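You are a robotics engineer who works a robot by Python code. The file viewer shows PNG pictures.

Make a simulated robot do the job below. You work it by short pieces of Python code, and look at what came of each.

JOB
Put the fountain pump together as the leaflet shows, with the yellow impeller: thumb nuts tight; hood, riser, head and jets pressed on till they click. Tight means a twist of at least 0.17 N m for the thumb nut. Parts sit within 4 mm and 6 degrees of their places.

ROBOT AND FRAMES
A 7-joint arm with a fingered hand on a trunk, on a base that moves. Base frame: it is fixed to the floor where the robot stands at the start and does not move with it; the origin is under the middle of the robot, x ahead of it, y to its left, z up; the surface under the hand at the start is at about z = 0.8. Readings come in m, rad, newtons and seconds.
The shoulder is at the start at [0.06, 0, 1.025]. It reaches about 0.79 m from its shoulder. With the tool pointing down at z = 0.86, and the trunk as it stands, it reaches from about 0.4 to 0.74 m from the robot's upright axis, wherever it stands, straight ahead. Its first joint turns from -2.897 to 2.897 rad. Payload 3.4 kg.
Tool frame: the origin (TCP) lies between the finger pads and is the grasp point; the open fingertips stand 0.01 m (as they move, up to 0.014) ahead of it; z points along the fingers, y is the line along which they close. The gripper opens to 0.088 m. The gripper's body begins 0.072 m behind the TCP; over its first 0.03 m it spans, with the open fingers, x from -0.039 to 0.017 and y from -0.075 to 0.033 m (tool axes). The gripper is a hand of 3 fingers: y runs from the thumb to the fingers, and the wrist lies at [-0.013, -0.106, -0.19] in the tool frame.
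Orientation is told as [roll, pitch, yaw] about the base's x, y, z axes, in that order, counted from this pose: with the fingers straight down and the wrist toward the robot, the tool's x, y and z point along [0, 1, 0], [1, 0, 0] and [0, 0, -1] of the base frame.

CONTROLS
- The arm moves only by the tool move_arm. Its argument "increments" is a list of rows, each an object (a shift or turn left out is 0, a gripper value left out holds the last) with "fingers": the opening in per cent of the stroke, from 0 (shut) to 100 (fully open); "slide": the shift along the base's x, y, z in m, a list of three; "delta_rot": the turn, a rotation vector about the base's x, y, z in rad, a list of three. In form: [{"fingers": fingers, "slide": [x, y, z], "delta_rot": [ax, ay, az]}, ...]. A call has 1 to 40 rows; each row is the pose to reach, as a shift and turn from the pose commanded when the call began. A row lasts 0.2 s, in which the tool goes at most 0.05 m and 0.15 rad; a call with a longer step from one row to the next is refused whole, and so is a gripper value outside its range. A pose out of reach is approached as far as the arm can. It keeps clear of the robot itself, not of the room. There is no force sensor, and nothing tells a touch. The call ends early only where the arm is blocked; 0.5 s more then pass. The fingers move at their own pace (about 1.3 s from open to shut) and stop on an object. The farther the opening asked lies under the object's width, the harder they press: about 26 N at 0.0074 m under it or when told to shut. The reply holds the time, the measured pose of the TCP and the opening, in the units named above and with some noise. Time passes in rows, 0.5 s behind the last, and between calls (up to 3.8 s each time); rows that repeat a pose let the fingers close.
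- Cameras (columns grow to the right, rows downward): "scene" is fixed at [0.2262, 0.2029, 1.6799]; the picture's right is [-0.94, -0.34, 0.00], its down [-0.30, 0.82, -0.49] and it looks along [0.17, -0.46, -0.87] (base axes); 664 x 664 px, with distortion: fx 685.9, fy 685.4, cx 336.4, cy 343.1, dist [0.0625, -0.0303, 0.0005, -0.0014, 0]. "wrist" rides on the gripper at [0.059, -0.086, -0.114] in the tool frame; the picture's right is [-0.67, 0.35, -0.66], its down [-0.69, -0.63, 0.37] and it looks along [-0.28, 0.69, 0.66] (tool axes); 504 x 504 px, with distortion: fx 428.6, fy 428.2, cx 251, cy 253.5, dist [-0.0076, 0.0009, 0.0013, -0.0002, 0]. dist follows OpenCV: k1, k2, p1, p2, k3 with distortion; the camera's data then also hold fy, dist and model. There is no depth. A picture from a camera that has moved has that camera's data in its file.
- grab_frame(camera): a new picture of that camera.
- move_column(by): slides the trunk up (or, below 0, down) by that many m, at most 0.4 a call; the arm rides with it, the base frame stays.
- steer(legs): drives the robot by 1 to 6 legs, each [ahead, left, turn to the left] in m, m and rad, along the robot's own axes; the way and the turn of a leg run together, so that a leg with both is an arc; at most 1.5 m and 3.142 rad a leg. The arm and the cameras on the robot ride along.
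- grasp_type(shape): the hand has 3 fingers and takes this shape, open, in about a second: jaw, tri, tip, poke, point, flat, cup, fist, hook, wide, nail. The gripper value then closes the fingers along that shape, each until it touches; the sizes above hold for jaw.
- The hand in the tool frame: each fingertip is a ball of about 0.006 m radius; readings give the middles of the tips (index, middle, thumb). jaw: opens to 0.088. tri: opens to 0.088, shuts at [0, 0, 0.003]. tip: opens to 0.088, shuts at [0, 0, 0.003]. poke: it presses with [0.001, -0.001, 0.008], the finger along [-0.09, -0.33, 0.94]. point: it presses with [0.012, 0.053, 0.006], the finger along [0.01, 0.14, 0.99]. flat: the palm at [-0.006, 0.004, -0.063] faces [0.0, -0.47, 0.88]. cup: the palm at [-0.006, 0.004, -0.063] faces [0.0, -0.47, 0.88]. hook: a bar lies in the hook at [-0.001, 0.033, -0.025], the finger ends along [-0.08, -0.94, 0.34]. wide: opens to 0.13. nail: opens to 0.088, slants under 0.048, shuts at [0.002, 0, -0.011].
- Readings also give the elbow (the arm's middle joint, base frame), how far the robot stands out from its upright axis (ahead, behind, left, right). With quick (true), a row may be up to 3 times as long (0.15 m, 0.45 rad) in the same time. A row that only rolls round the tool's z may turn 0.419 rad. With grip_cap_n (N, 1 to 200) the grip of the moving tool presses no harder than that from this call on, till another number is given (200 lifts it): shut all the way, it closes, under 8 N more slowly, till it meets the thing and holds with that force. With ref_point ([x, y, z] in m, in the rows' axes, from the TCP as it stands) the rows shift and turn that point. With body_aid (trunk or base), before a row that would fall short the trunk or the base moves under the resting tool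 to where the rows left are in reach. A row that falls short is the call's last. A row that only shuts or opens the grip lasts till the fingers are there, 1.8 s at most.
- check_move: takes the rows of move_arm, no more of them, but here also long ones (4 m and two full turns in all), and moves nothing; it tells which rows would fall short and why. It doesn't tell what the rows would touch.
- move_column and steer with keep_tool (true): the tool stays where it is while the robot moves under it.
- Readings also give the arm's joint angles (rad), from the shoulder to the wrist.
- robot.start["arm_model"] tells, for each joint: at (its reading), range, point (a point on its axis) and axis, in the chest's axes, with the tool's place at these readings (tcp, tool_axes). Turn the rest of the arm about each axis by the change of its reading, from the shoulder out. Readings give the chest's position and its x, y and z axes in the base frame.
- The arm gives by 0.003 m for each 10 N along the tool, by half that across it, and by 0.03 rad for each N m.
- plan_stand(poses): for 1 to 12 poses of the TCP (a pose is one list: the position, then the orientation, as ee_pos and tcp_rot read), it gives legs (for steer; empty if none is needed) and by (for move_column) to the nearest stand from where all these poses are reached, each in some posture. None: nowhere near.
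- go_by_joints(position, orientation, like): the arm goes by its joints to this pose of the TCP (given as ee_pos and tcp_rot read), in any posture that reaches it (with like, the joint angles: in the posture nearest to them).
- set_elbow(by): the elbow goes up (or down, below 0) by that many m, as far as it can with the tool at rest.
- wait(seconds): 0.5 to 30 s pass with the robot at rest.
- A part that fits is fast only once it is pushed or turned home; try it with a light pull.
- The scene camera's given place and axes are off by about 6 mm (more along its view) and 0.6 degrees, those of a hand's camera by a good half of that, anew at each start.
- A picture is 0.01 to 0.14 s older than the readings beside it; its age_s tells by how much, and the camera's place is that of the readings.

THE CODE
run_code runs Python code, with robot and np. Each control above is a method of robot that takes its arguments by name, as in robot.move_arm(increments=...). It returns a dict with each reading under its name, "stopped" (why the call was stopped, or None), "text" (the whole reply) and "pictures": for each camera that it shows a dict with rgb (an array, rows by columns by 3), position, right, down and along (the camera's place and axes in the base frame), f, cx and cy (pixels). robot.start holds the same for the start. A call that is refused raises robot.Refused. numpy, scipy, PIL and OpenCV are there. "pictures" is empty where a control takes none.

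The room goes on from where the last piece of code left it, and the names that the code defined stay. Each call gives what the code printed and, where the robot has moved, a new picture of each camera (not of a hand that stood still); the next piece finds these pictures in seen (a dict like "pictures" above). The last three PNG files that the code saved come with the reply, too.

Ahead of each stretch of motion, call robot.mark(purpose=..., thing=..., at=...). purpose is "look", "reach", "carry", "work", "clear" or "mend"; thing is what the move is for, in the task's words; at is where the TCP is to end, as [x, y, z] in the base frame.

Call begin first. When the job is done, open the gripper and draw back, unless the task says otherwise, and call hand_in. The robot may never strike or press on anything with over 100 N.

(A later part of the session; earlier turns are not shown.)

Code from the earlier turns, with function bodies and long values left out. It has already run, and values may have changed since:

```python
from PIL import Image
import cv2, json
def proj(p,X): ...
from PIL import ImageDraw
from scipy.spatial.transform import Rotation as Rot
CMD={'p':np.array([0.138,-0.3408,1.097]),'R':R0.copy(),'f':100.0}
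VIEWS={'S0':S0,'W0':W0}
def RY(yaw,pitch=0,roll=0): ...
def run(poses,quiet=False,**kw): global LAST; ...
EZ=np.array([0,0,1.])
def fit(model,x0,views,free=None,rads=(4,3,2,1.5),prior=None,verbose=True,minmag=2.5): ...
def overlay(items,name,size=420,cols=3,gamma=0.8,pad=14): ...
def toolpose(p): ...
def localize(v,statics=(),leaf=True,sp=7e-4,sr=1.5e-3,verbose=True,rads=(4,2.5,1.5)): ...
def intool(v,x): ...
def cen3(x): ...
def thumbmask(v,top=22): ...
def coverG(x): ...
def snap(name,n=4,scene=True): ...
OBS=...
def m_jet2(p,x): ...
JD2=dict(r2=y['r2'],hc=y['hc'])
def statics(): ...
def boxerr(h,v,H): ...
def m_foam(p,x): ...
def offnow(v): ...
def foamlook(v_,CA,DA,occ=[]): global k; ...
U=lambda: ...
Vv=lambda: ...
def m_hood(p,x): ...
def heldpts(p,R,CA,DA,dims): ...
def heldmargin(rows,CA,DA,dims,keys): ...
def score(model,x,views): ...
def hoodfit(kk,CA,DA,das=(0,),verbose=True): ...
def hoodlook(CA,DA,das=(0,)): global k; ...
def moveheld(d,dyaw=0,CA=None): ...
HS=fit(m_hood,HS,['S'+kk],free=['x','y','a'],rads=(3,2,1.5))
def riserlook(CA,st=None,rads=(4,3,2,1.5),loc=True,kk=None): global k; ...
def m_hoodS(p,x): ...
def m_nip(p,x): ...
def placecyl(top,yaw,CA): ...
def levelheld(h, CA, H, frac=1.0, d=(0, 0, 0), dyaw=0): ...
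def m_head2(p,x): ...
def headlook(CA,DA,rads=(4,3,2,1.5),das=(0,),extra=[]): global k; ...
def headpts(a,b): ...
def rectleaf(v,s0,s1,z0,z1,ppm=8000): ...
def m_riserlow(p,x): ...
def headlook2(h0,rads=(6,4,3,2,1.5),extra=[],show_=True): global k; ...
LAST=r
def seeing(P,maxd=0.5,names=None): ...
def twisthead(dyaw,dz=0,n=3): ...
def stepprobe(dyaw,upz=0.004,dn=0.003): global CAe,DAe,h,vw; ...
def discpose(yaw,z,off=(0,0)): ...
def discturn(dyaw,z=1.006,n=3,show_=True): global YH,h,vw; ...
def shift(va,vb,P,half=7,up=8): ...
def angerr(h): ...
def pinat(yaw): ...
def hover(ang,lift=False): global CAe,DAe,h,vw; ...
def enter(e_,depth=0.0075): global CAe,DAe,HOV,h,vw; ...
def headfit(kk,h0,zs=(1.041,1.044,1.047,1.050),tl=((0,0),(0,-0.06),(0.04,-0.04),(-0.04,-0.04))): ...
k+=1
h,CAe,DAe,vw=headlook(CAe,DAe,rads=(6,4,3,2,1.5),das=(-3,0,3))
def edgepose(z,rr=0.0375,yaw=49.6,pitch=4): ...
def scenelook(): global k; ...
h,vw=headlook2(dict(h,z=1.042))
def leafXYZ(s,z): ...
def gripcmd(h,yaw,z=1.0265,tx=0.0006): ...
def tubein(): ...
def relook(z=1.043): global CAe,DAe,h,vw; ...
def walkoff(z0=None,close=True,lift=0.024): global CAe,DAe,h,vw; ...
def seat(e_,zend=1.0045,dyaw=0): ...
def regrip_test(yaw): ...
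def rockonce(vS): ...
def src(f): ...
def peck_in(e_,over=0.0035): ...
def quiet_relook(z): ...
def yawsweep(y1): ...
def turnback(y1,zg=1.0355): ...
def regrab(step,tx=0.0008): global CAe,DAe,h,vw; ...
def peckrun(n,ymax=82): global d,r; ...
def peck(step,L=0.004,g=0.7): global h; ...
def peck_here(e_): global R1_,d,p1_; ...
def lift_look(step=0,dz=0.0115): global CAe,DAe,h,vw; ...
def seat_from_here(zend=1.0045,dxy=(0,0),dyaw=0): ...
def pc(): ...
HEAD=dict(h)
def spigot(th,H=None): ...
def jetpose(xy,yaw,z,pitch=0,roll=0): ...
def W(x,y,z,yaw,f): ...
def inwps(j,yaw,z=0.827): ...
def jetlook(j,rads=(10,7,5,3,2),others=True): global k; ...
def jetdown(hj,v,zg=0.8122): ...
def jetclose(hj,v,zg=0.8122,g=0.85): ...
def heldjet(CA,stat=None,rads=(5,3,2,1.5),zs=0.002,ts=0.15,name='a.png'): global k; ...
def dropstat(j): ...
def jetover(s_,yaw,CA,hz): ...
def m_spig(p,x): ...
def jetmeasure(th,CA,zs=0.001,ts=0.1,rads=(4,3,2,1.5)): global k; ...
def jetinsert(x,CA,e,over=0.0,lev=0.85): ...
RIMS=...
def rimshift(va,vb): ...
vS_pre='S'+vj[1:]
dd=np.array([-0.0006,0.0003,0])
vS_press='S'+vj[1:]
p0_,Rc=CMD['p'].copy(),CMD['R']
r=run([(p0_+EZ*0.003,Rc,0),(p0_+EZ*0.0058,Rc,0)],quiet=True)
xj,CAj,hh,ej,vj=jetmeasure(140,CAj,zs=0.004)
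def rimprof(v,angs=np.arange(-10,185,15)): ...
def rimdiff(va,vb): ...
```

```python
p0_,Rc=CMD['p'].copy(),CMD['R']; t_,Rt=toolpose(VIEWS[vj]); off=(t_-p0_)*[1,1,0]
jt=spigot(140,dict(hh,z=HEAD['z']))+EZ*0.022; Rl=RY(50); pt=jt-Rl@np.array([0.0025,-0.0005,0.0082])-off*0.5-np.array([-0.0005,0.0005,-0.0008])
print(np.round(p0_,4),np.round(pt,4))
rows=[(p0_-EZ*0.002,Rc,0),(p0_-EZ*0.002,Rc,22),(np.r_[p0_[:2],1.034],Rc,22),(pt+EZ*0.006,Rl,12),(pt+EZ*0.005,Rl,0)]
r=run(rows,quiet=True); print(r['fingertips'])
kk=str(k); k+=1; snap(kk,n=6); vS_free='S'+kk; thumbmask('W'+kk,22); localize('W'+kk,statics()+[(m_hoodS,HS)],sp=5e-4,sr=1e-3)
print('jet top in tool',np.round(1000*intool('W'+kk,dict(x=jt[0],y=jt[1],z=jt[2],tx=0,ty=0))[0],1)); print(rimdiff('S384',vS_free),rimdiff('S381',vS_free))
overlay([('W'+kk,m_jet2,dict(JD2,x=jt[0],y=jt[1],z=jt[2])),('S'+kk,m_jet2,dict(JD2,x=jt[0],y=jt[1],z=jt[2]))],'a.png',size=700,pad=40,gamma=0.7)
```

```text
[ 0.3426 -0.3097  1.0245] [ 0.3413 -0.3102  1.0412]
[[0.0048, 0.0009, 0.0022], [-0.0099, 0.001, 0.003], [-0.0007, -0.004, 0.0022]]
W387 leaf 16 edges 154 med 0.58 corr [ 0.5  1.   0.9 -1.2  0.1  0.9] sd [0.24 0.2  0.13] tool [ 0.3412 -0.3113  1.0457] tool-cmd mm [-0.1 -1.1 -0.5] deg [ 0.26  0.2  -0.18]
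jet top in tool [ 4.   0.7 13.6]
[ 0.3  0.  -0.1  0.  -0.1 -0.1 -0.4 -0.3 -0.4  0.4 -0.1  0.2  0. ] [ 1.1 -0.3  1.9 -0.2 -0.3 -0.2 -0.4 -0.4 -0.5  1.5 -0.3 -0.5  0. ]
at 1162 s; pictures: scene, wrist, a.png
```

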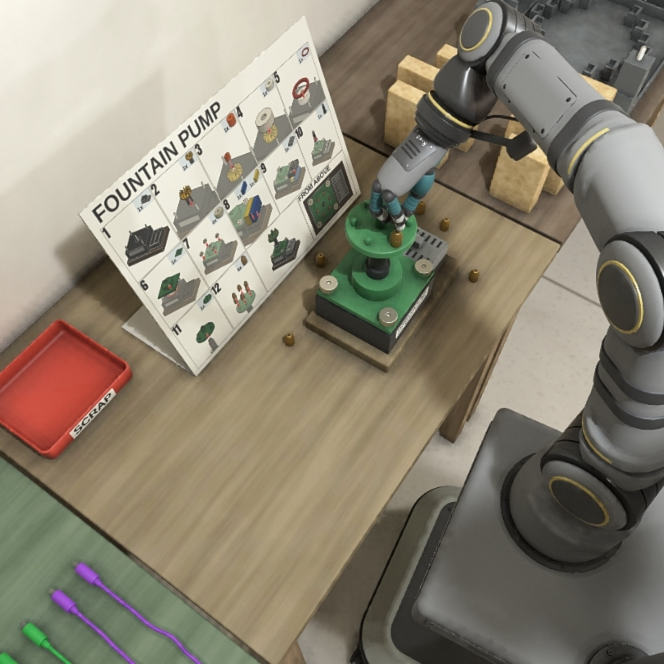

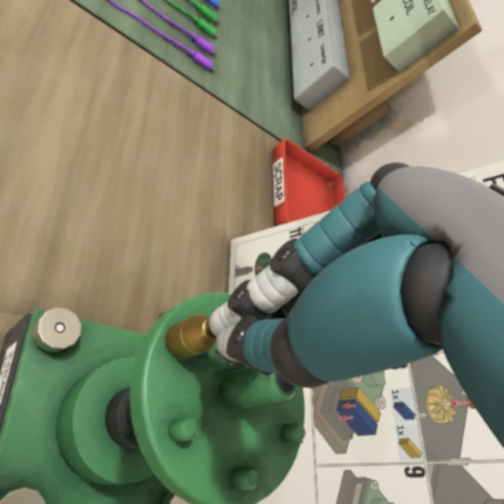

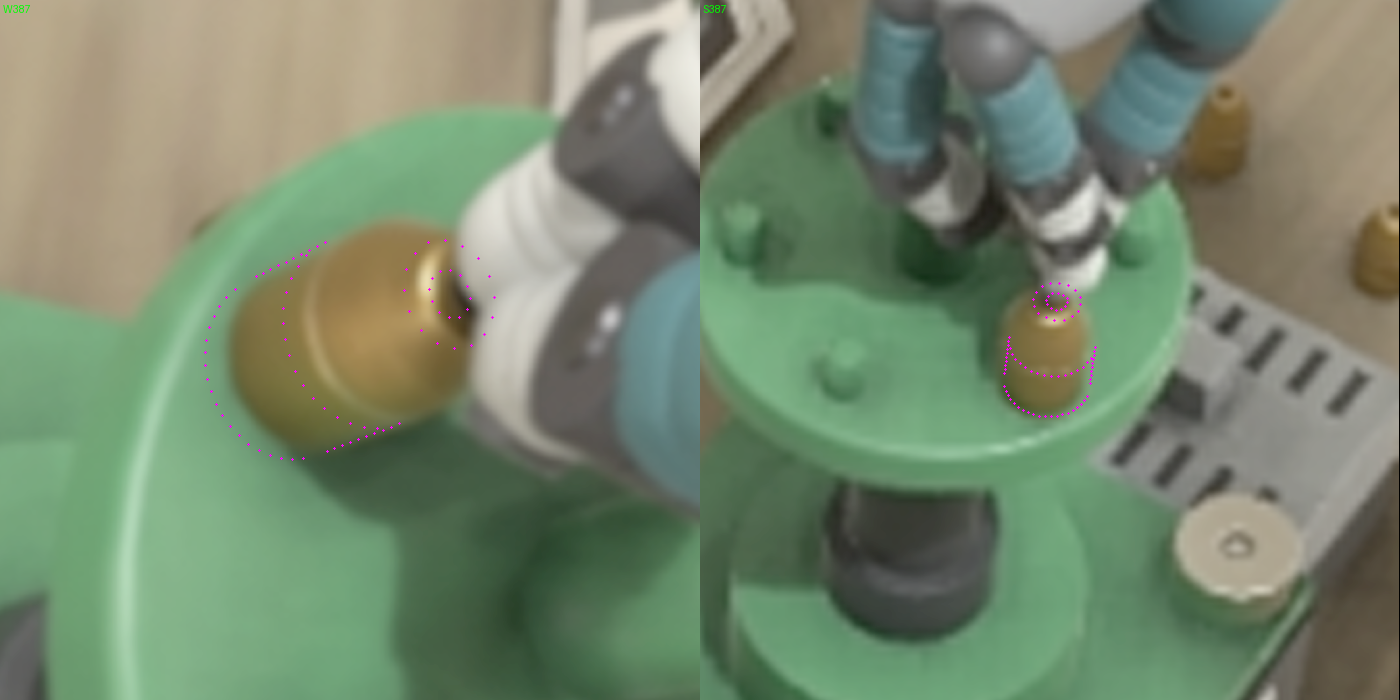

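```python
xs=np.arange(0.10,0.95,0.001); ys=np.arange(-0.70,0.35,0.001)
X_,Y_=np.meshgrid(xs,ys,indexing='ij'); PP=np.c_[X_.ravel(),Y_.ravel(),np.full(X_.size,0.80)]
cand=[]
for v,p in VIEWS.items():
    if v[0]=='W' and v[1:].isdigit():
        pos=np.array(p['position'])
        if OBS['leaf'](pos[None])[0]>0 and pos[0]>0.47 and pos[2]>0.9: cand.append((v,np.round(pos,2).tolist(),np.round(p['along'],2).tolist()))
print(len(cand)); print(cand[:70])
```

```text
53
[('W29', [0.49, 0.09, 0.96], [0.62, -0.43, -0.66]), ('W30', [0.49, 0.09, 0.92], [0.62, -0.43, -0.66]), ('W31', [0.49, 0.09, 0.92], [0.62, -0.43, -0.65]), ('W32', [0.49, 0.09, 0.94], [0.62, -0.43, -0.66]), ('W33', [0.48, 0.09, 0.92], [0.64, -0.43, -0.64]), ('W34', [0.48, 0.09, 0.92], [0.64, -0.43, -0.64]), ('W35', [0.48, 0.09, 0.92], [0.63, -0.43, -0.64]), ('W36', [0.48, 0.1, 0.92], [0.62, -0.45, -0.64]), ('W37', [0.48, 0.1, 0.93], [0.62, -0.45, -0.64]), ('W38', [0.48, 0.09, 0.93], [0.62, -0.46, -0.64]), ('W40', [0.49, 0.11, 0.93], [0.52, -0.68, -0.52]), ('W41', [0.49, 0.1, 0.9], [0.52, -0.68, -0.52]), ('W43', [0.49, 0.1, 0.93], [0.54, -0.64, -0.55]), ('W137', [0.75, -0.06, 1.0], [0.11, -0.79, -0.61]), ('W138', [0.76, -0.09, 0.94], [0.11, -0.79, -0.61]), ('W139', [0.77, -0.09, 0.92], [0.11, -0.79, -0.61]), ('W140', [0.77, -0.09, 0.92], [0.11, -0.79, -0.61]), ('W141', [0.75, -0.05, 1.02], [-0.22, -0.72, -0.66]), ('W145', [0.5, -0.21, 1.02], [-0.37, -0.66, -0.66]), ('W146', [0.5, -0.22, 1.02], [-0.38, -0.65, -0.66]), ('W147', [0.5, -0.22, 1.01], [-0.38, -0.65, -0.66]), ('W148', [0.5, -0.22, 1.02], [-0.38, -0.65, -0.66]), ('W149', [0.5, -0.22, 1.02], [-0.38, -0.65, -0.66]), ('W150', [0.5, -0.22, 1.01], [-0.38, -0.65, -0.65]), ('W151', [0.5, -0.22, 1.01], [-0.38, -0.65, -0.66]), ('W152', [0.5, -0.22, 1.01], [-0.38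, -0.65, -0.66]), ('W153', [0.5, -0.22, 1.01], [-0.38, -0.65, -0.66]), ('W154', [0.5, -0.22, 1.01], [-0.38, -0.65, -0.66]), ('W155', [0.5, -0.22, 1.01], [-0.38, -0.65, -0.66]), ('W156', [0.5, -0.22, 1.01], [-0.38, -0.65, -0.66]), ('W157', [0.5, -0.22, 1.01], [-0.38, -0.65, -0.66]), ('W158', [0.5, -0.22, 1.01], [-0.38, -0.65, -0.65]), ('W159', [0.5, -0.22, 1.01], [-0.38, -0.65, -0.66]), ('W162', [0.54, -0.39, 1.24], [0.5, 0.46, -0.73]), ('W163', [0.62, -0.4, 1.24], [0.5, 0.46, -0.73]), ('W164', [0.63, -0.41, 0.97], [0.47, 0.44, -0.76]), ('W165', [0.63, -0.41, 0.94], [0.49, 0.45, -0.74]), ('W166', [0.63, -0.41, 0.93], [0.49, 0.45, -0.74]), ('W169', [0.6, -0.51, 0.97], [0.39, 0.48, -0.78]), ('W170', [0.6, -0.51, 0.94], [0.38, 0.48, -0.79]), ('W171', [0.6, -0.51, 0.94], [0.38, 0.49, -0.79]), ('W172', [0.6, -0.51, 0.94], [0.38, 0.49, -0.79]), ('W173', [0.6, -0.51, 0.96], [0.38, 0.48, -0.79]), ('W174', [0.6, -0.51, 0.96], [0.38, 0.48, -0.79]), ('W177', [0.63, -0.45, 0.97], [0.54, 0.38, -0.75]), ('W178', [0.63, -0.44, 0.94], [0.57, 0.36, -0.74]), ('W179', [0.63, -0.44, 0.93], [0.57, 0.36, -0.74]), ('W180', [0.63, -0.44, 0.95], [0.55, 0.36, -0.75]), ('W181', [0.61, -0.45, 1.25], [0.52, 0.43, -0.74]), ('W208', [0.5, -0.22, 1.01], [-0.38, -0.66, -0.65]), ('W239', [0.47, -0.15, 0.96], [0.48, 0.58, -0.66]), ('W240', [0.47, -0.15, 0.95], [0.48, 0.58, -0.66]), ('W241', [0.47, -0.15, 0.97], [0.48, 0.58, -0.66])]
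at 1162 s; pictures: none, as the robot has not moved
```

```python
nm=['W137','W141','W162','W163','W164','W169','W177','W181']
o=Image.new('RGB',(4*504,2*504))
for i,v in enumerate(nm):
    im=Image.fromarray((255*(np.clip(VIEWS[v]['rgb'],0,255)/255.)**0.7).astype(np.uint8)); ImageDraw.Draw(im).text((3,3),v,fill=(0,255,0)); o.paste(im,(504*(i%4),504*(i//4)))
o.save('b.png')
```

```text
at 1162 s; pictures: none, as the robot has not moved
```

View /workdir/runs/start0/b.png

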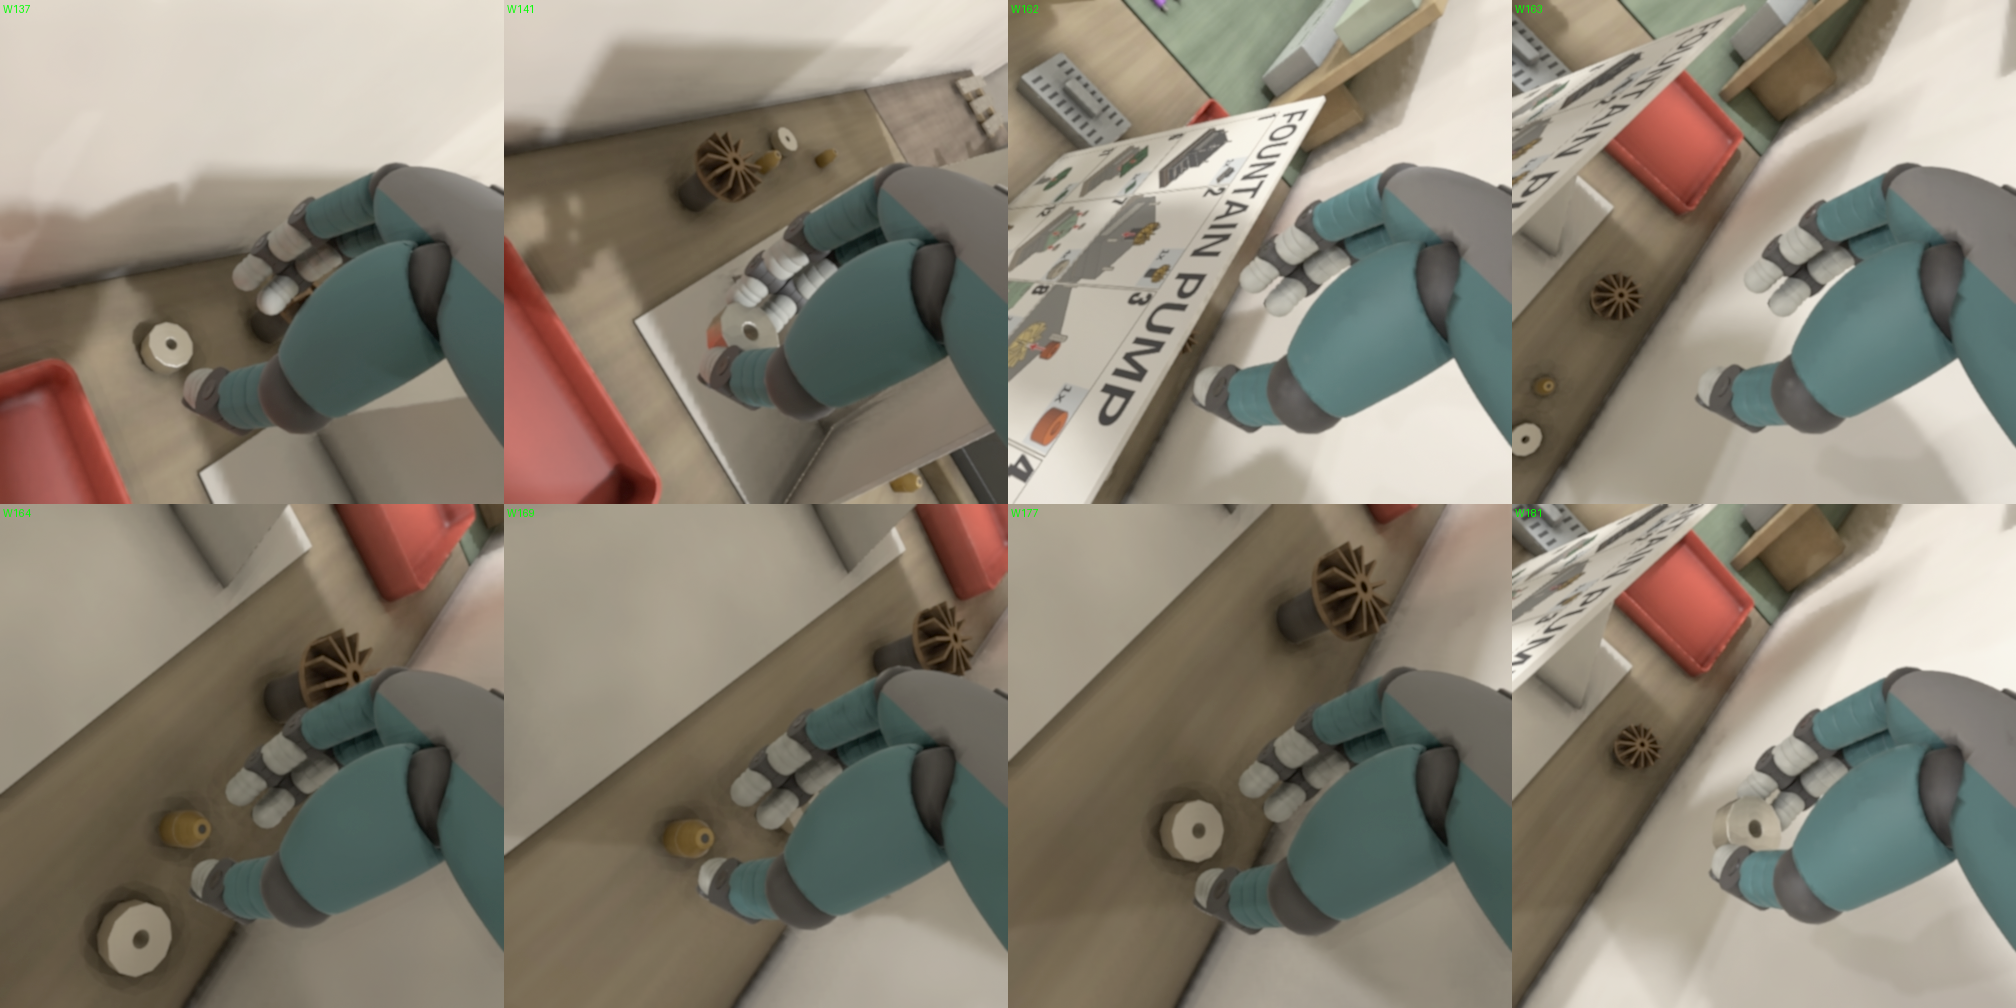

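```python
robot.mark(purpose='mend',thing='head (press and turn it till it clicks)',at=[0.365,-0.329,1.019])
h=dict(HEAD); p0_,Rc=CMD['p'].copy(),CMD['R']; pg,Rg=gripcmd(h,52,1.0225,0.0008); print(pg)
rows=[(p0_+EZ*0.001,Rc,30),(np.r_[(p0_[:2]+pg[:2])/2,1.047],Rg,30),(np.r_[pg[:2],1.043],Rg,30),(np.r_[pg[:2],1.031],Rg,28),(pg,Rg,26)]
r=run(rows,quiet=True); relook(1.040); SW={'abs':360+angerr(h)}
```

```text
[ 0.3672 -0.3307  1.0225]
W388 leaf 14 edges 37 med 0.25 corr [ 0.3  0.8  0.8  0.2  0.  -0.5] sd [0.26 0.21 0.15] tool [ 0.3661 -0.3296  1.0217] tool-cmd mm [-1.   1.  -0.8] deg [ 0.21  0.25 -0.03]
score 133 in tool [  0.2  -0.  -18.5] angle err 3.26
top err mm [ 0.03 -0.27] z 1.0402 | bottom err mm [-0.84  0.2 ] z 0.9842 tilt deg [ 0.9 -0.5]
tube in tool [ 0.5 -0.1]
at 1165 s; pictures: scene, wrist, a.png
```

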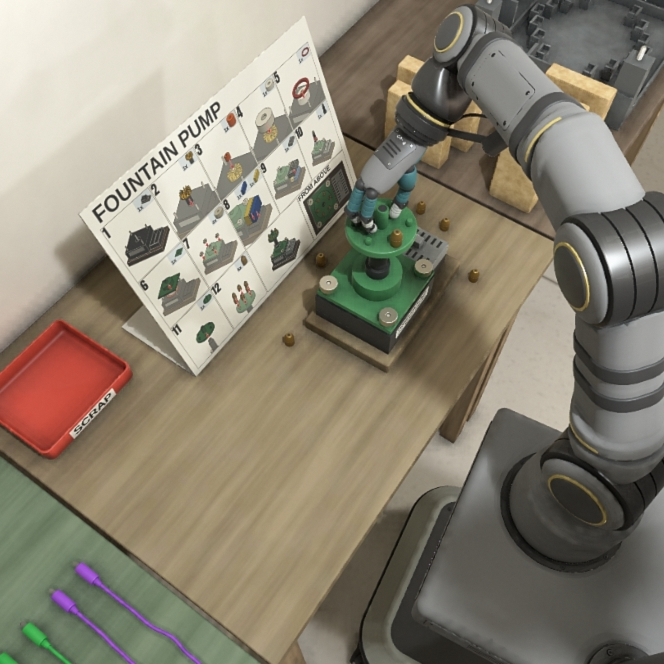

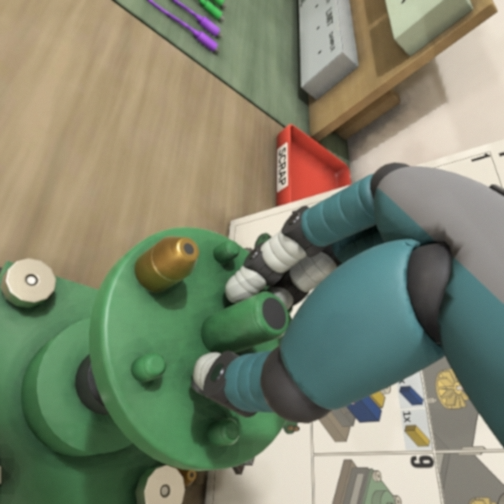

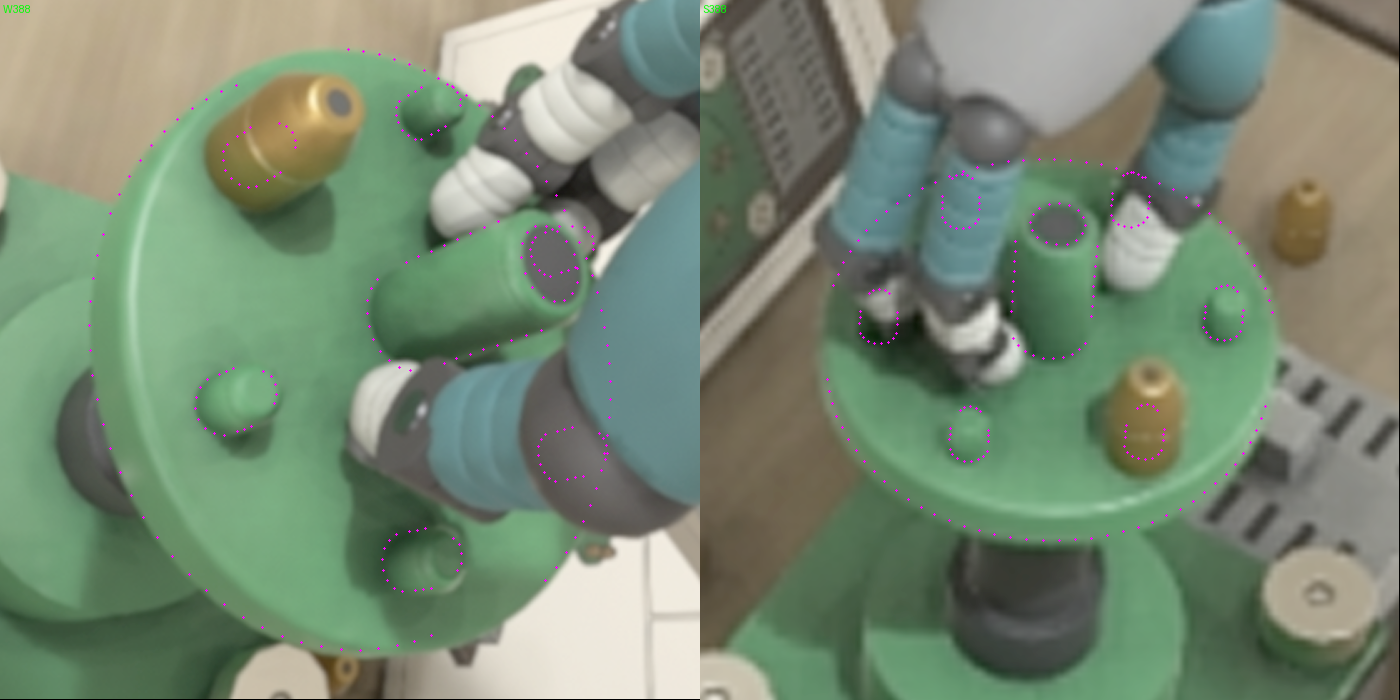

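```python
SW['p']=np.r_[CMD['p'][:2]+np.array([-0.0002,0.0002]),1.0115]; SW['yaw']=52.
def twist(step,first=False,g=0.5):
    global h
    y0=SW['yaw']; n=int(np.ceil(abs(step)/8.3)); rows=[]; pa=SW['p'].copy()
    if first: rows=[(np.r_[pa[:2],1.021],RY(y0,0.4,0.4),0),(np.r_[pa[:2],1.020],RY(y0,0.4,0.4),0),(np.r_[pa[:2],1.015],RY(y0,0.4,0.4),0),(pa,RY(y0,0.4,0.4),0)]; pb=pa
    else:
        t_,Rt=toolpose(VIEWS[vw]); want=np.r_[0.3654,-0.3290,0]-Rt@np.array([0.0009,0.0010,0]); pb=pa+g*np.r_[np.clip((want-t_)[:2],-0.002,0.002),0]
    tb=np.array([0.0009,0.0010,0]); c0=pa+RY(y0)@tb; c1=pb+RY(y0)@tb
    for i in range(1,n+1):
        y=y0+step*i/n; rows.append((c0+(c1-c0)*i/n-RY(y)@tb,RY(y,0.4,0.4),0))
    r=run(rows,quiet=True,grip_cap_n=13); SW['p']=CMD['p'].copy(); SW['yaw']=y0+step; a0=h['a']
    global k,vw,CAe,DAe
    kk=str(k); k+=1; snap(kk); vw='W'+kk; thumbmask(vw,22); p=VIEWS[vw]; M0=p['mask'].copy()
    hull=cv2.convexHull(np.clip(proj(p,np.array([cen3(h)-EZ*hh_+rr*np.array([np.cos(t),np.sin(t),0]) for hh_,rr in ((0,0.01),(0.008,0.042),(0.047,0.048)) for t in np.linspace(0,6.28,20)])),-2000,2000).astype(np.int32)); cv2.fillConvexPoly(p['mask'],hull,1)
    localize(vw,statics()+[(m_hoodS,HS)],sp=5e-4,sr=1e-3,verbose=False); p['mask']=M0; vs=[vw,'S'+kk]; best=None
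    for fr in (1,0.75,0.5,0.25,0):
        x=dict(h,tx=0.,ty=0.,x=0.3653,y=-0.329,z=1.040,a=a0+np.radians(step*fr)); pr={'z':(1.040,0.001),'tx':(0,0.05),'ty':(0,0.05)}
        x=fit(m_headJ,x,vs,free=['x','y','z','tx','ty','a'],rads=(6,4,3,2,1.5),prior=pr,minmag=1.5,verbose=False); s=score(m_headJ,x,vs)
        if best is None or s>best[0]: best=(s,x)
    h=best[1]; CAe=intool(vw,h); da=np.degrees(h['a']-a0); SW['abs']+=da
    print(vw,'hand',round(SW['yaw']),'head turned',round(da,1),'abs',round(SW['abs'],1),'F',round((r['ee_pos'][2]-CMD['p'][2])/0.0003),'z',round(h['z'],4),'tilt',np.round(np.degrees([h['tx'],h['ty']]),1),'tube',tubein(),'score',round(best[0]),np.round(1000*np.array(r['fingertips']))[:,:2].tolist())
    overlay([(vw,m_headJ,h),('S'+kk,m_headJ,h)],'a.png',size=600,gamma=0.7,pad=20); return da
JIDX=[i for i in range(6) if abs((np.degrees(h['a'])+60*i-141+180)%360-180)<30]; print(JIDX)
def m_headJ(p,x):
    L=m_head2(p,x); G,_=coverG(x); out=L[:5]
    for i in range(6):
        if i in JIDX:
            T_=G(x['rc']*np.cos(i*np.pi/3),x['rc']*np.sin(i*np.pi/3),-x['ht']+0.022); out+=m_jet2(p,dict(JD2,x=T_[0],y=T_[1],z=T_[2],tx=x['tx'],ty=x['ty']))
        else: out+=L[5+3*i:8+3*i]
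    return out
da=twist(-16,first=True)
```

```text
Traceback (most recent call last):
  File "code407", line 12
SyntaxError: name 'vw' is used prior to global declaration
at 1165 s; pictures: none, as the robot has not moved
```

```python
SW['p']=np.r_[CMD['p'][:2]+np.array([-0.0002,0.0002]),1.0115]; SW['yaw']=52.
def twist(step,first=False,g=0.5):
    global h,k,vw,CAe,DAe
    y0=SW['yaw']; n=int(np.ceil(abs(step)/8.3)); rows=[]; pa=SW['p'].copy()
    if first: rows=[(np.r_[pa[:2],1.021],RY(y0,0.4,0.4),0),(np.r_[pa[:2],1.020],RY(y0,0.4,0.4),0),(np.r_[pa[:2],1.015],RY(y0,0.4,0.4),0),(pa,RY(y0,0.4,0.4),0)]; pb=pa
    else:
        t_,Rt=toolpose(VIEWS[vw]); want=np.r_[0.3654,-0.3290,0]-Rt@np.array([0.0009,0.0010,0]); pb=pa+g*np.r_[np.clip((want-t_)[:2],-0.002,0.002),0]
    tb=np.array([0.0009,0.0010,0]); c0=pa+RY(y0)@tb; c1=pb+RY(y0)@tb
    for i in range(1,n+1):
        y=y0+step*i/n; rows.append((c0+(c1-c0)*i/n-RY(y)@tb,RY(y,0.4,0.4),0))
    r=run(rows,quiet=True,grip_cap_n=13); SW['p']=CMD['p'].copy(); SW['yaw']=y0+step; a0=h['a']
    kk=str(k); k+=1; snap(kk); vw='W'+kk; thumbmask(vw,22); p=VIEWS[vw]; M0=p['mask'].copy()
    hull=cv2.convexHull(np.clip(proj(p,np.array([cen3(h)-EZ*hh_+rr*np.array([np.cos(t),np.sin(t),0]) for hh_,rr in ((0,0.01),(0.008,0.042),(0.047,0.048)) for t in np.linspace(0,6.28,20)])),-2000,2000).astype(np.int32)); cv2.fillConvexPoly(p['mask'],hull,1)
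    localize(vw,statics()+[(m_hoodS,HS)],sp=5e-4,sr=1e-3,verbose=False); p['mask']=M0; vs=[vw,'S'+kk]; best=None
    for fr in (1,0.75,0.5,0.25,0):
        x=dict(h,tx=0.,ty=0.,x=0.3653,y=-0.329,z=1.040,a=a0+np.radians(step*fr)); pr={'z':(1.040,0.001),'tx':(0,0.05),'ty':(0,0.05)}
        x=fit(m_headJ,x,vs,free=['x','y','z','tx','ty','a'],rads=(6,4,3,2,1.5),prior=pr,minmag=1.5,verbose=False); s=score(m_headJ,x,vs)
        if best is None or s>best[0]: best=(s,x)
    h=best[1]; CAe=intool(vw,h); da=np.degrees(h['a']-a0); SW['abs']+=da
    print(vw,'hand',round(SW['yaw']),'head turned',round(da,1),'abs',round(SW['abs'],1),'F',round((r['ee_pos'][2]-CMD['p'][2])/0.0003),'z',round(h['z'],4),'tilt',np.round(np.degrees([h['tx'],h['ty']]),1),'tube',tubein(),'score',round(best[0]),np.round(1000*np.array(r['fingertips']))[:,:2].tolist())
    overlay([(vw,m_headJ,h),('S'+kk,m_headJ,h)],'a.png',size=600,gamma=0.7,pad=20); return da
JIDX=[i for i in range(6) if abs((np.degrees(h['a'])+60*i-141+180)%360-180)<30]; print(JIDX)
def m_headJ(p,x):
    L=m_head2(p,x); G,_=coverG(x); out=L[:5]
    for i in range(6):
        if i in JIDX:
            T_=G(x['rc']*np.cos(i*np.pi/3),x['rc']*np.sin(i*np.pi/3),-x['ht']+0.022); out+=m_jet2(p,dict(JD2,x=T_[0],y=T_[1],z=T_[2],tx=x['tx'],ty=x['ty']))
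        else: out+=L[5+3*i:8+3*i]
    return out
da=twist(-16,first=True)
```

```text
[2]
W389 hand 36 head turned -0.6 abs 362.6 F 29 z 1.0399 tilt [0.3 0.1] tube [-1.8  0.1] score 216 [[6.0, 9.0], [-9.0, 9.0], [-3.0, -11.0]]
at 1166 s; pictures: scene, wrist, a.png
```

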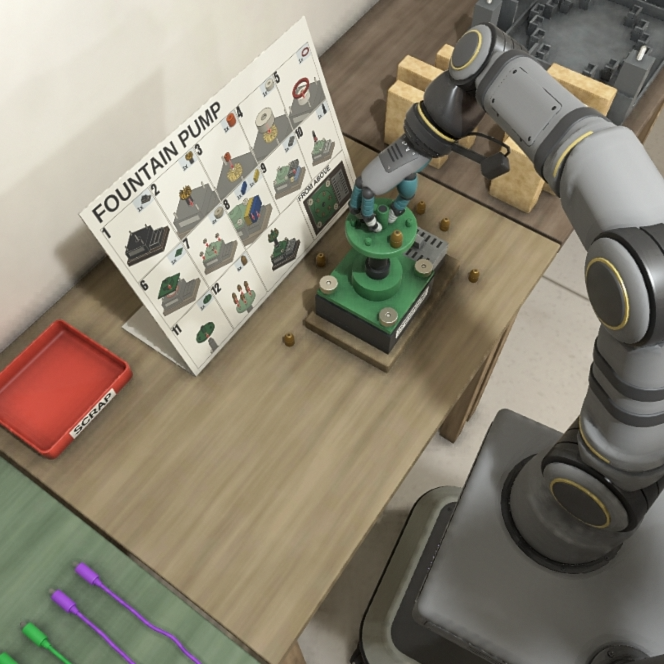

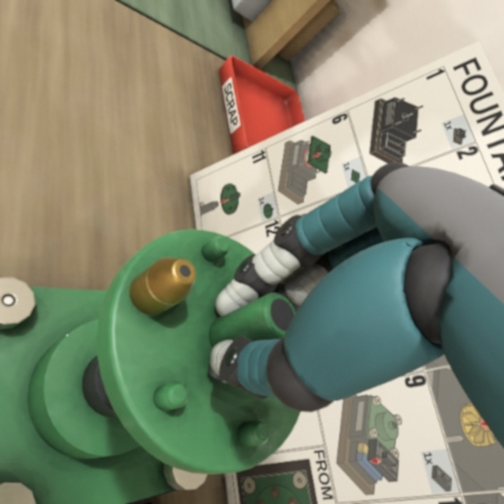

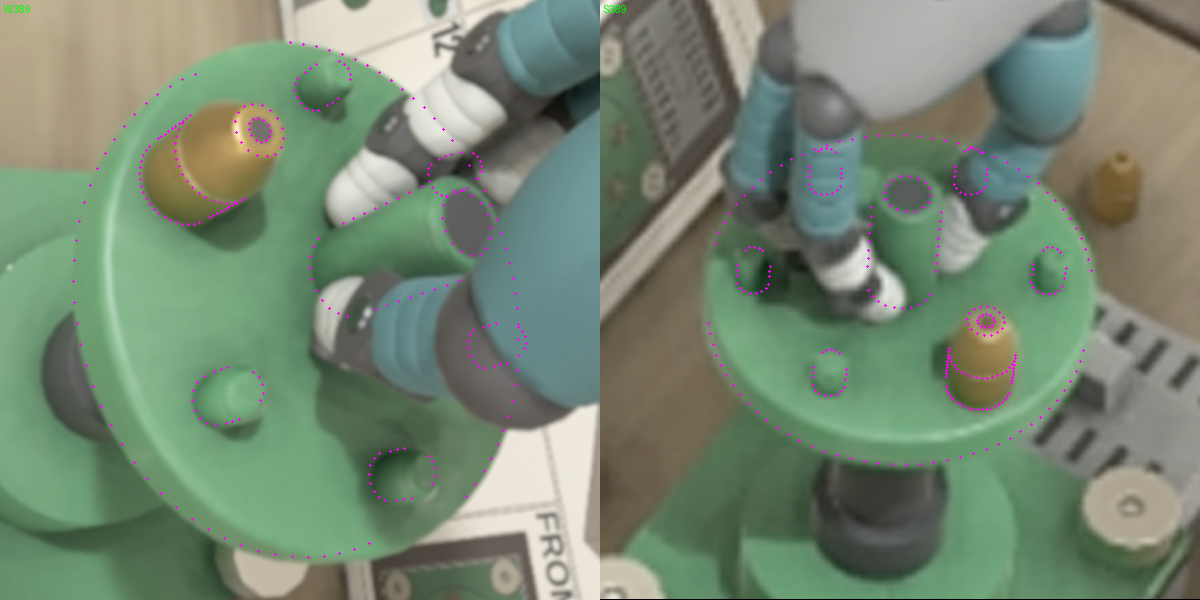

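```python
prev=None
for i in range(287,299):
    v='S%d'%i; best=None
    for a0 in np.radians(np.arange(0,60,10)):
        x=fit(m_head2,dict(HEAD,a=a0,tx=0.,ty=0.),[v],free=['a'],rads=(4,2,1.5),minmag=1.5,verbose=False); s=score(m_head2,x,[v])
        if best is None or s>best[0]: best=(s,x)
    rd=VIEWS['W%d'%i]['rd']; print(i,'hand',round(np.degrees(rd['tcp_rot'][2])),'head',round(angerr(best[1])%60,1),round(best[0]),np.round(1000*np.array(rd['fingertips']),1).tolist())
```

```text
287 hand 75 head 51.9 72 [[5.0, 16.6, 1.4], [-9.1, 15.0, 2.4], [-0.1, -18.8, 2.8]]
288 hand 66 head 51.8 83 [[4.4, 16.3, 1.8], [-9.0, 16.1, 2.4], [-3.0, -17.2, 1.3]]
289 hand 57 head 49.4 90 [[5.9, 14.2, 2.9], [-9.0, 16.1, 2.4], [-5.0, -17.0, 0.9]]
290 hand 49 head 45.4 98 [[5.4, 14.0, 2.1], [-8.7, 17.1, 2.9], [-6.3, -16.4, 1.6]]
291 hand 35 head 39.3 91 [[5.4, 14.0, 2.1], [-8.7, 17.1, 2.9], [-7.2, -15.8, 1.3]]
292 hand 21 head 32.1 87 [[4.6, 12.6, 2.0], [-8.9, 16.1, 2.7], [-8.1, -16.0, 1.1]]
293 hand 7 head 25.3 99 [[4.6, 12.6, 2.0], [-8.9, 16.1, 2.7], [-8.1, -16.0, 1.1]]
294 hand -7 head 16.1 102 [[4.6, 12.6, 2.0], [-8.9, 16.1, 2.7], [-7.6, -14.9, 0.1]]
295 hand -21 head 9.9 92 [[4.0, 13.9, 2.7], [-8.9, 16.1, 2.7], [-7.0, -15.2, 1.0]]
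296 hand -35 head 4.9 75 [[4.5, 14.5, 2.6], [-9.0, 17.4, 3.0], [-7.9, -14.4, 1.1]]
297 hand -47 head 0.3 84 [[4.6, 13.3, 1.6], [-9.0, 17.4, 3.0], [-8.0, -14.7, 1.6]]
298 hand 10 head 58.9 96 [[4.4, 10.9, 3.1], [-9.7, 8.9, 3.2], [-0.6, -11.3, 2.2]]
at 1166 s; pictures: none, as the robot has not moved
```

```python
def Rwide(yaw,pit):
    Rr=RY(yaw); Q=Rot.from_rotvec(Rr[:,0]*np.radians(pit)).as_matrix(); R2=Q@Rr
    if (R2@np.array([0,-0.038,0]))[2]*pit>0: R2=Q.T@Rr
    return R2
TBW=np.array([-0.001,0.0,0.009])
def widepose(yaw,z,c_):
    Rr=Rwide(yaw,SW['pit']); p_=np.r_[c_,0]-Rr@TBW; p_[2]=z; return p_,Rr
SW.update(pit=1.2,c=np.array([0.3654,-0.3290])-np.array([-0.0012,0.0010]),f=71,z=1.0112,yaw=50.)
p0_,Rc=CMD['p'].copy(),CMD['R']
rows=[(np.r_[p0_[:2],1.019],RY(40),0),(np.r_[p0_[:2],1.024],RY(44),22),widepose(48,1.031,SW['c'])+(35,),widepose(50,1.032,SW['c'])+(55,),widepose(50,1.031,SW['c'])+(71,),widepose(50,1.026,SW['c'])+(71,),widepose(50,1.0225,SW['c'])+(71,)]
r=run(rows,quiet=True)
def sweeplook(a0,step):
    global h,k,vw,CAe
    kk=str(k); k+=1; snap(kk); vw='W'+kk; thumbmask(vw,22); p=VIEWS[vw]; M0=p['mask'].copy()
    hull=cv2.convexHull(np.clip(proj(p,np.array([cen3(h)-EZ*hh_+rr*np.array([np.cos(t),np.sin(t),0]) for hh_,rr in ((0,0.01),(0.008,0.042),(0.047,0.048)) for t in np.linspace(0,6.28,20)])),-2000,2000).astype(np.int32)); cv2.fillConvexPoly(p['mask'],hull,1)
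    localize(vw,statics()+[(m_hoodS,HS)],sp=5e-4,sr=1e-3,verbose=False); p['mask']=M0; vs=[vw,'S'+kk]; best=None
    for fr in ((1,0.8,0.6,0.4,0.2,0) if step else (0,)):
        x=dict(h,tx=0.,ty=0.,x=0.3653,y=-0.329,z=1.040,a=a0+np.radians(step*fr)); pr={'z':(1.040,0.001),'tx':(0,0.05),'ty':(0,0.05)}
        x=fit(m_headJ,x,vs,free=['x','y','z','tx','ty','a'],rads=(6,4,3,2,1.5),prior=pr,minmag=1.5,verbose=False); s=score(m_headJ,x,vs)
        if best is None or s>best[0]: best=(s,x)
    h=best[1]; CAe=intool(vw,h); da=np.degrees(h['a']-a0); SW['abs']+=da; Rt=toolpose(p)[1]; tl=Rt.T@np.array([h['tx'],h['ty'],0])
    print(vw,'hand',round(SW['yaw']),'head turned',round(da,1),'abs',round(SW['abs'],1),'F',round((LAST['ee_pos'][2]-CMD['p'][2])/0.0003),'z',round(h['z'],4),'tilt in tool x,y',np.round(np.degrees(tl[:2]),1),'tube',tubein(),'score',round(best[0]),np.round(1000*np.array(LAST['fingertips'])).tolist())
    overlay([(vw,m_headJ,h),('S'+kk,m_headJ,h)],'a.png',size=600,gamma=0.7,pad=20); return da
da=sweeplook(h['a'],0)
```

```text
W390 hand 50 head turned -0.4 abs 362.2 F -3 z 1.0394 tilt in tool x,y [-0.6  0.8] tube [-0.8 -0.5] score 217 [[6.0, 37.0, 3.0], [-11.0, 37.0, 3.0], [0.0, -38.0, 2.0]]
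at 1169 s; pictures: scene, wrist, a.png
```

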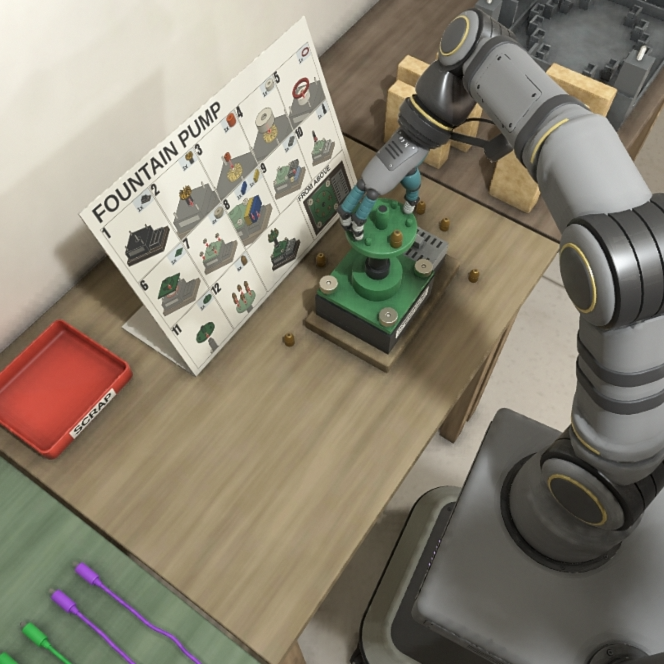

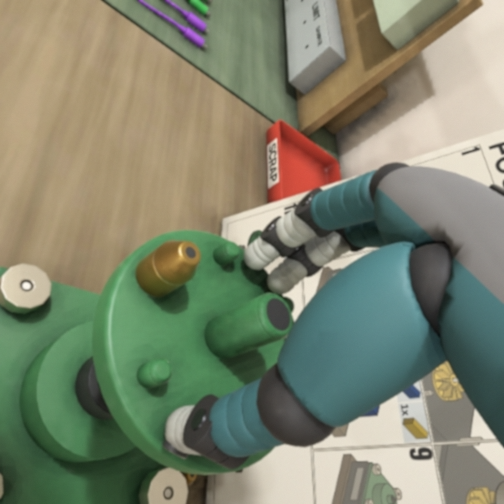

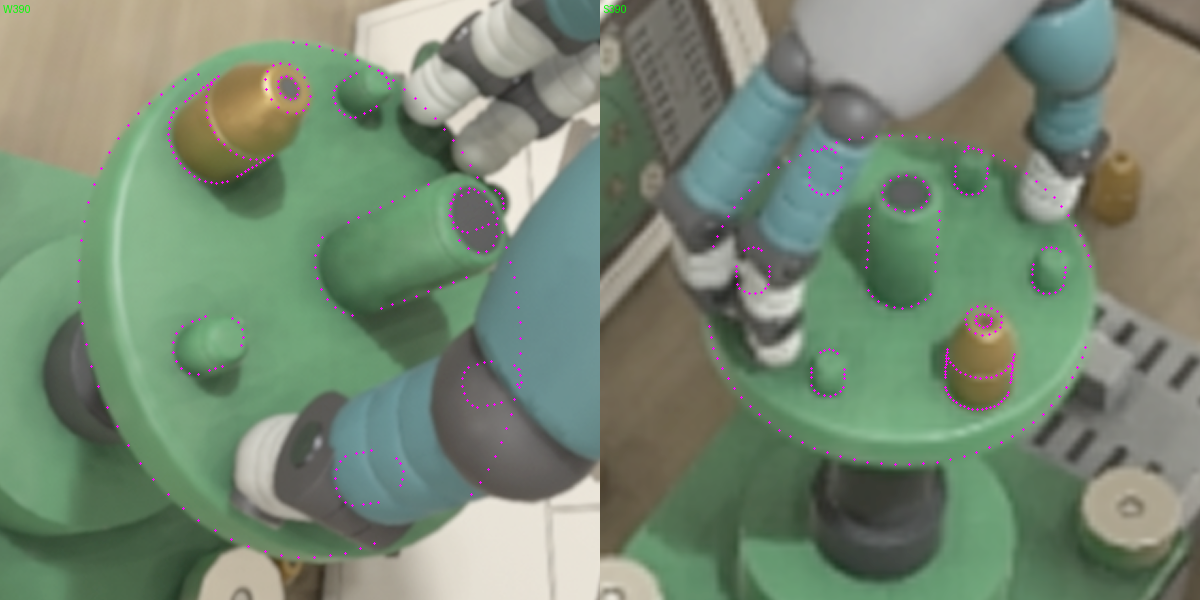

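```python
def wtwist(step,first=False,dc=(0,0)):
    y0=SW['yaw']; n=int(np.ceil(abs(step)/8.3)); rows=[]; c0=SW['c'].copy(); c1=c0+np.array(dc)
    if first: rows=[widepose(y0,z_,c0)+(SW['f'],) for z_ in (1.018,1.014,SW['z'])]
    rows+=[widepose(y0+step*i/n,SW['z'],c0+(c1-c0)*i/n)+(SW['f'],) for i in range(1,n+1)]
    r=run(rows,quiet=True); SW['yaw']=y0+step; SW['c']=c1; return sweeplook(h['a'],step)
da=wtwist(-16,first=True)
```

```text
W391 hand 34 head turned -9.5 abs 352.7 F 23 z 1.0396 tilt in tool x,y [-0.3  0.1] tube [-2.   1.5] score 219 [[5.0, 37.0, 4.0], [-6.0, 37.0, 3.0], [-2.0, -39.0, 2.0]]
at 1170 s; pictures: scene, wrist, a.png
```

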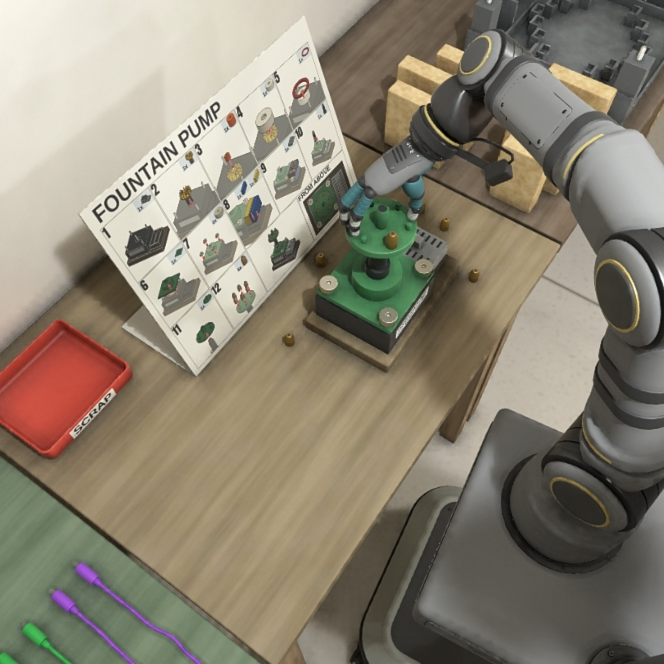

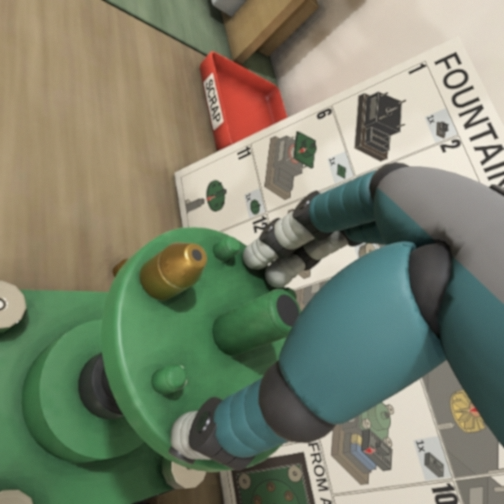

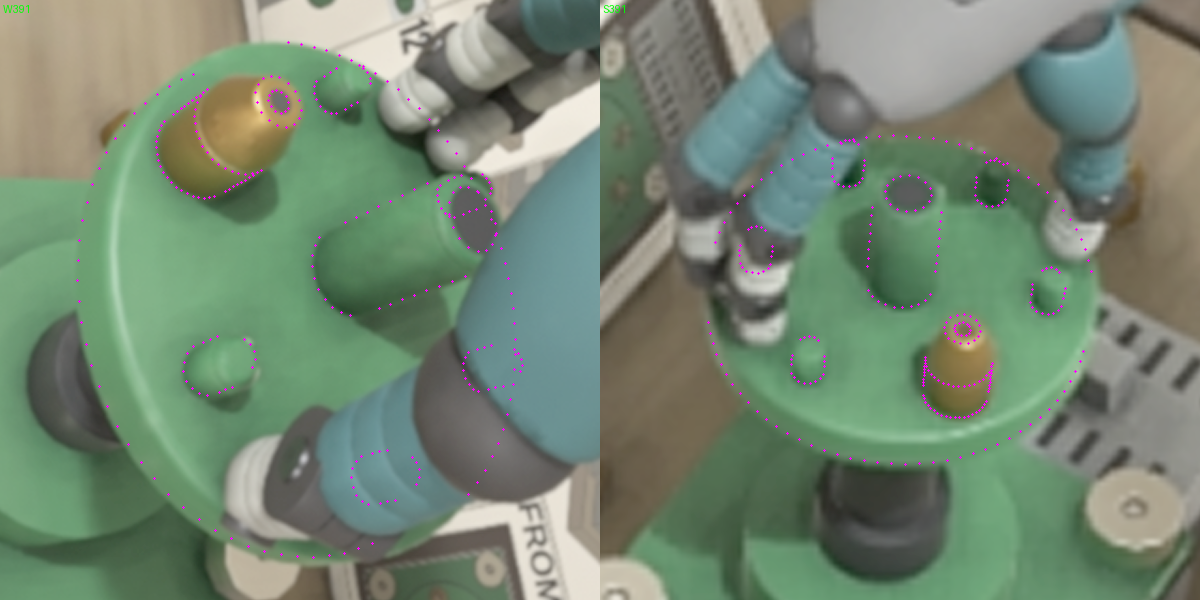

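```python
def wrun(n,step=-16.4,ymin=-106):
    global da
    for i in range(n):
        if SW['yaw']+step<ymin: print('end of range'); break
        ti=tubein()/1000; Rt=RY(SW['yaw']); dc=(Rt@np.array([np.clip(ti[0]+0.0015,-0.0015,0.0015),np.clip(ti[1]-0.0,-0.0015,0.0015),0]))[:2]*0.5
        da=wtwist(step,dc=dc)
        if abs(da)<0.6*abs(step) or np.hypot(h['tx'],h['ty'])>0.035: print('stop'); break
wrun(4)
```

```text
W392 hand 18 head turned -15.2 abs 337.5 F 27 z 1.04 tilt in tool x,y [-1.1  0.4] tube [-1.5  0.1] score 203 [[6.0, 35.0, 3.0], [-8.0, 37.0, 2.0], [-4.0, -40.0, 3.0]]
W393 hand 1 head turned -16.7 abs 320.8 F 25 z 1.0405 tilt in tool x,y [-1.   0.3] tube [-1.5 -0.5] score 210 [[6.0, 35.0, 3.0], [-10.0, 37.0, 3.0], [-4.0, -40.0, 4.0]]
W394 hand -15 head turned -15.7 abs 305.1 F 25 z 1.0406 tilt in tool x,y [-0.6  0.2] tube [-1.6  0.1] score 208 [[6.0, 35.0, 3.0], [-7.0, 37.0, 3.0], [-4.0, -38.0, 3.0]]
W395 hand -32 head turned -17.2 abs 287.9 F 26 z 1.0414 tilt in tool x,y [-0.3  0.2] tube [-1.4 -0.3] score 205 [[5.0, 35.0, 3.0], [-7.0, 38.0, 3.0], [-4.0, -38.0, 3.0]]
at 1175 s; pictures: scene, wrist, a.png
```

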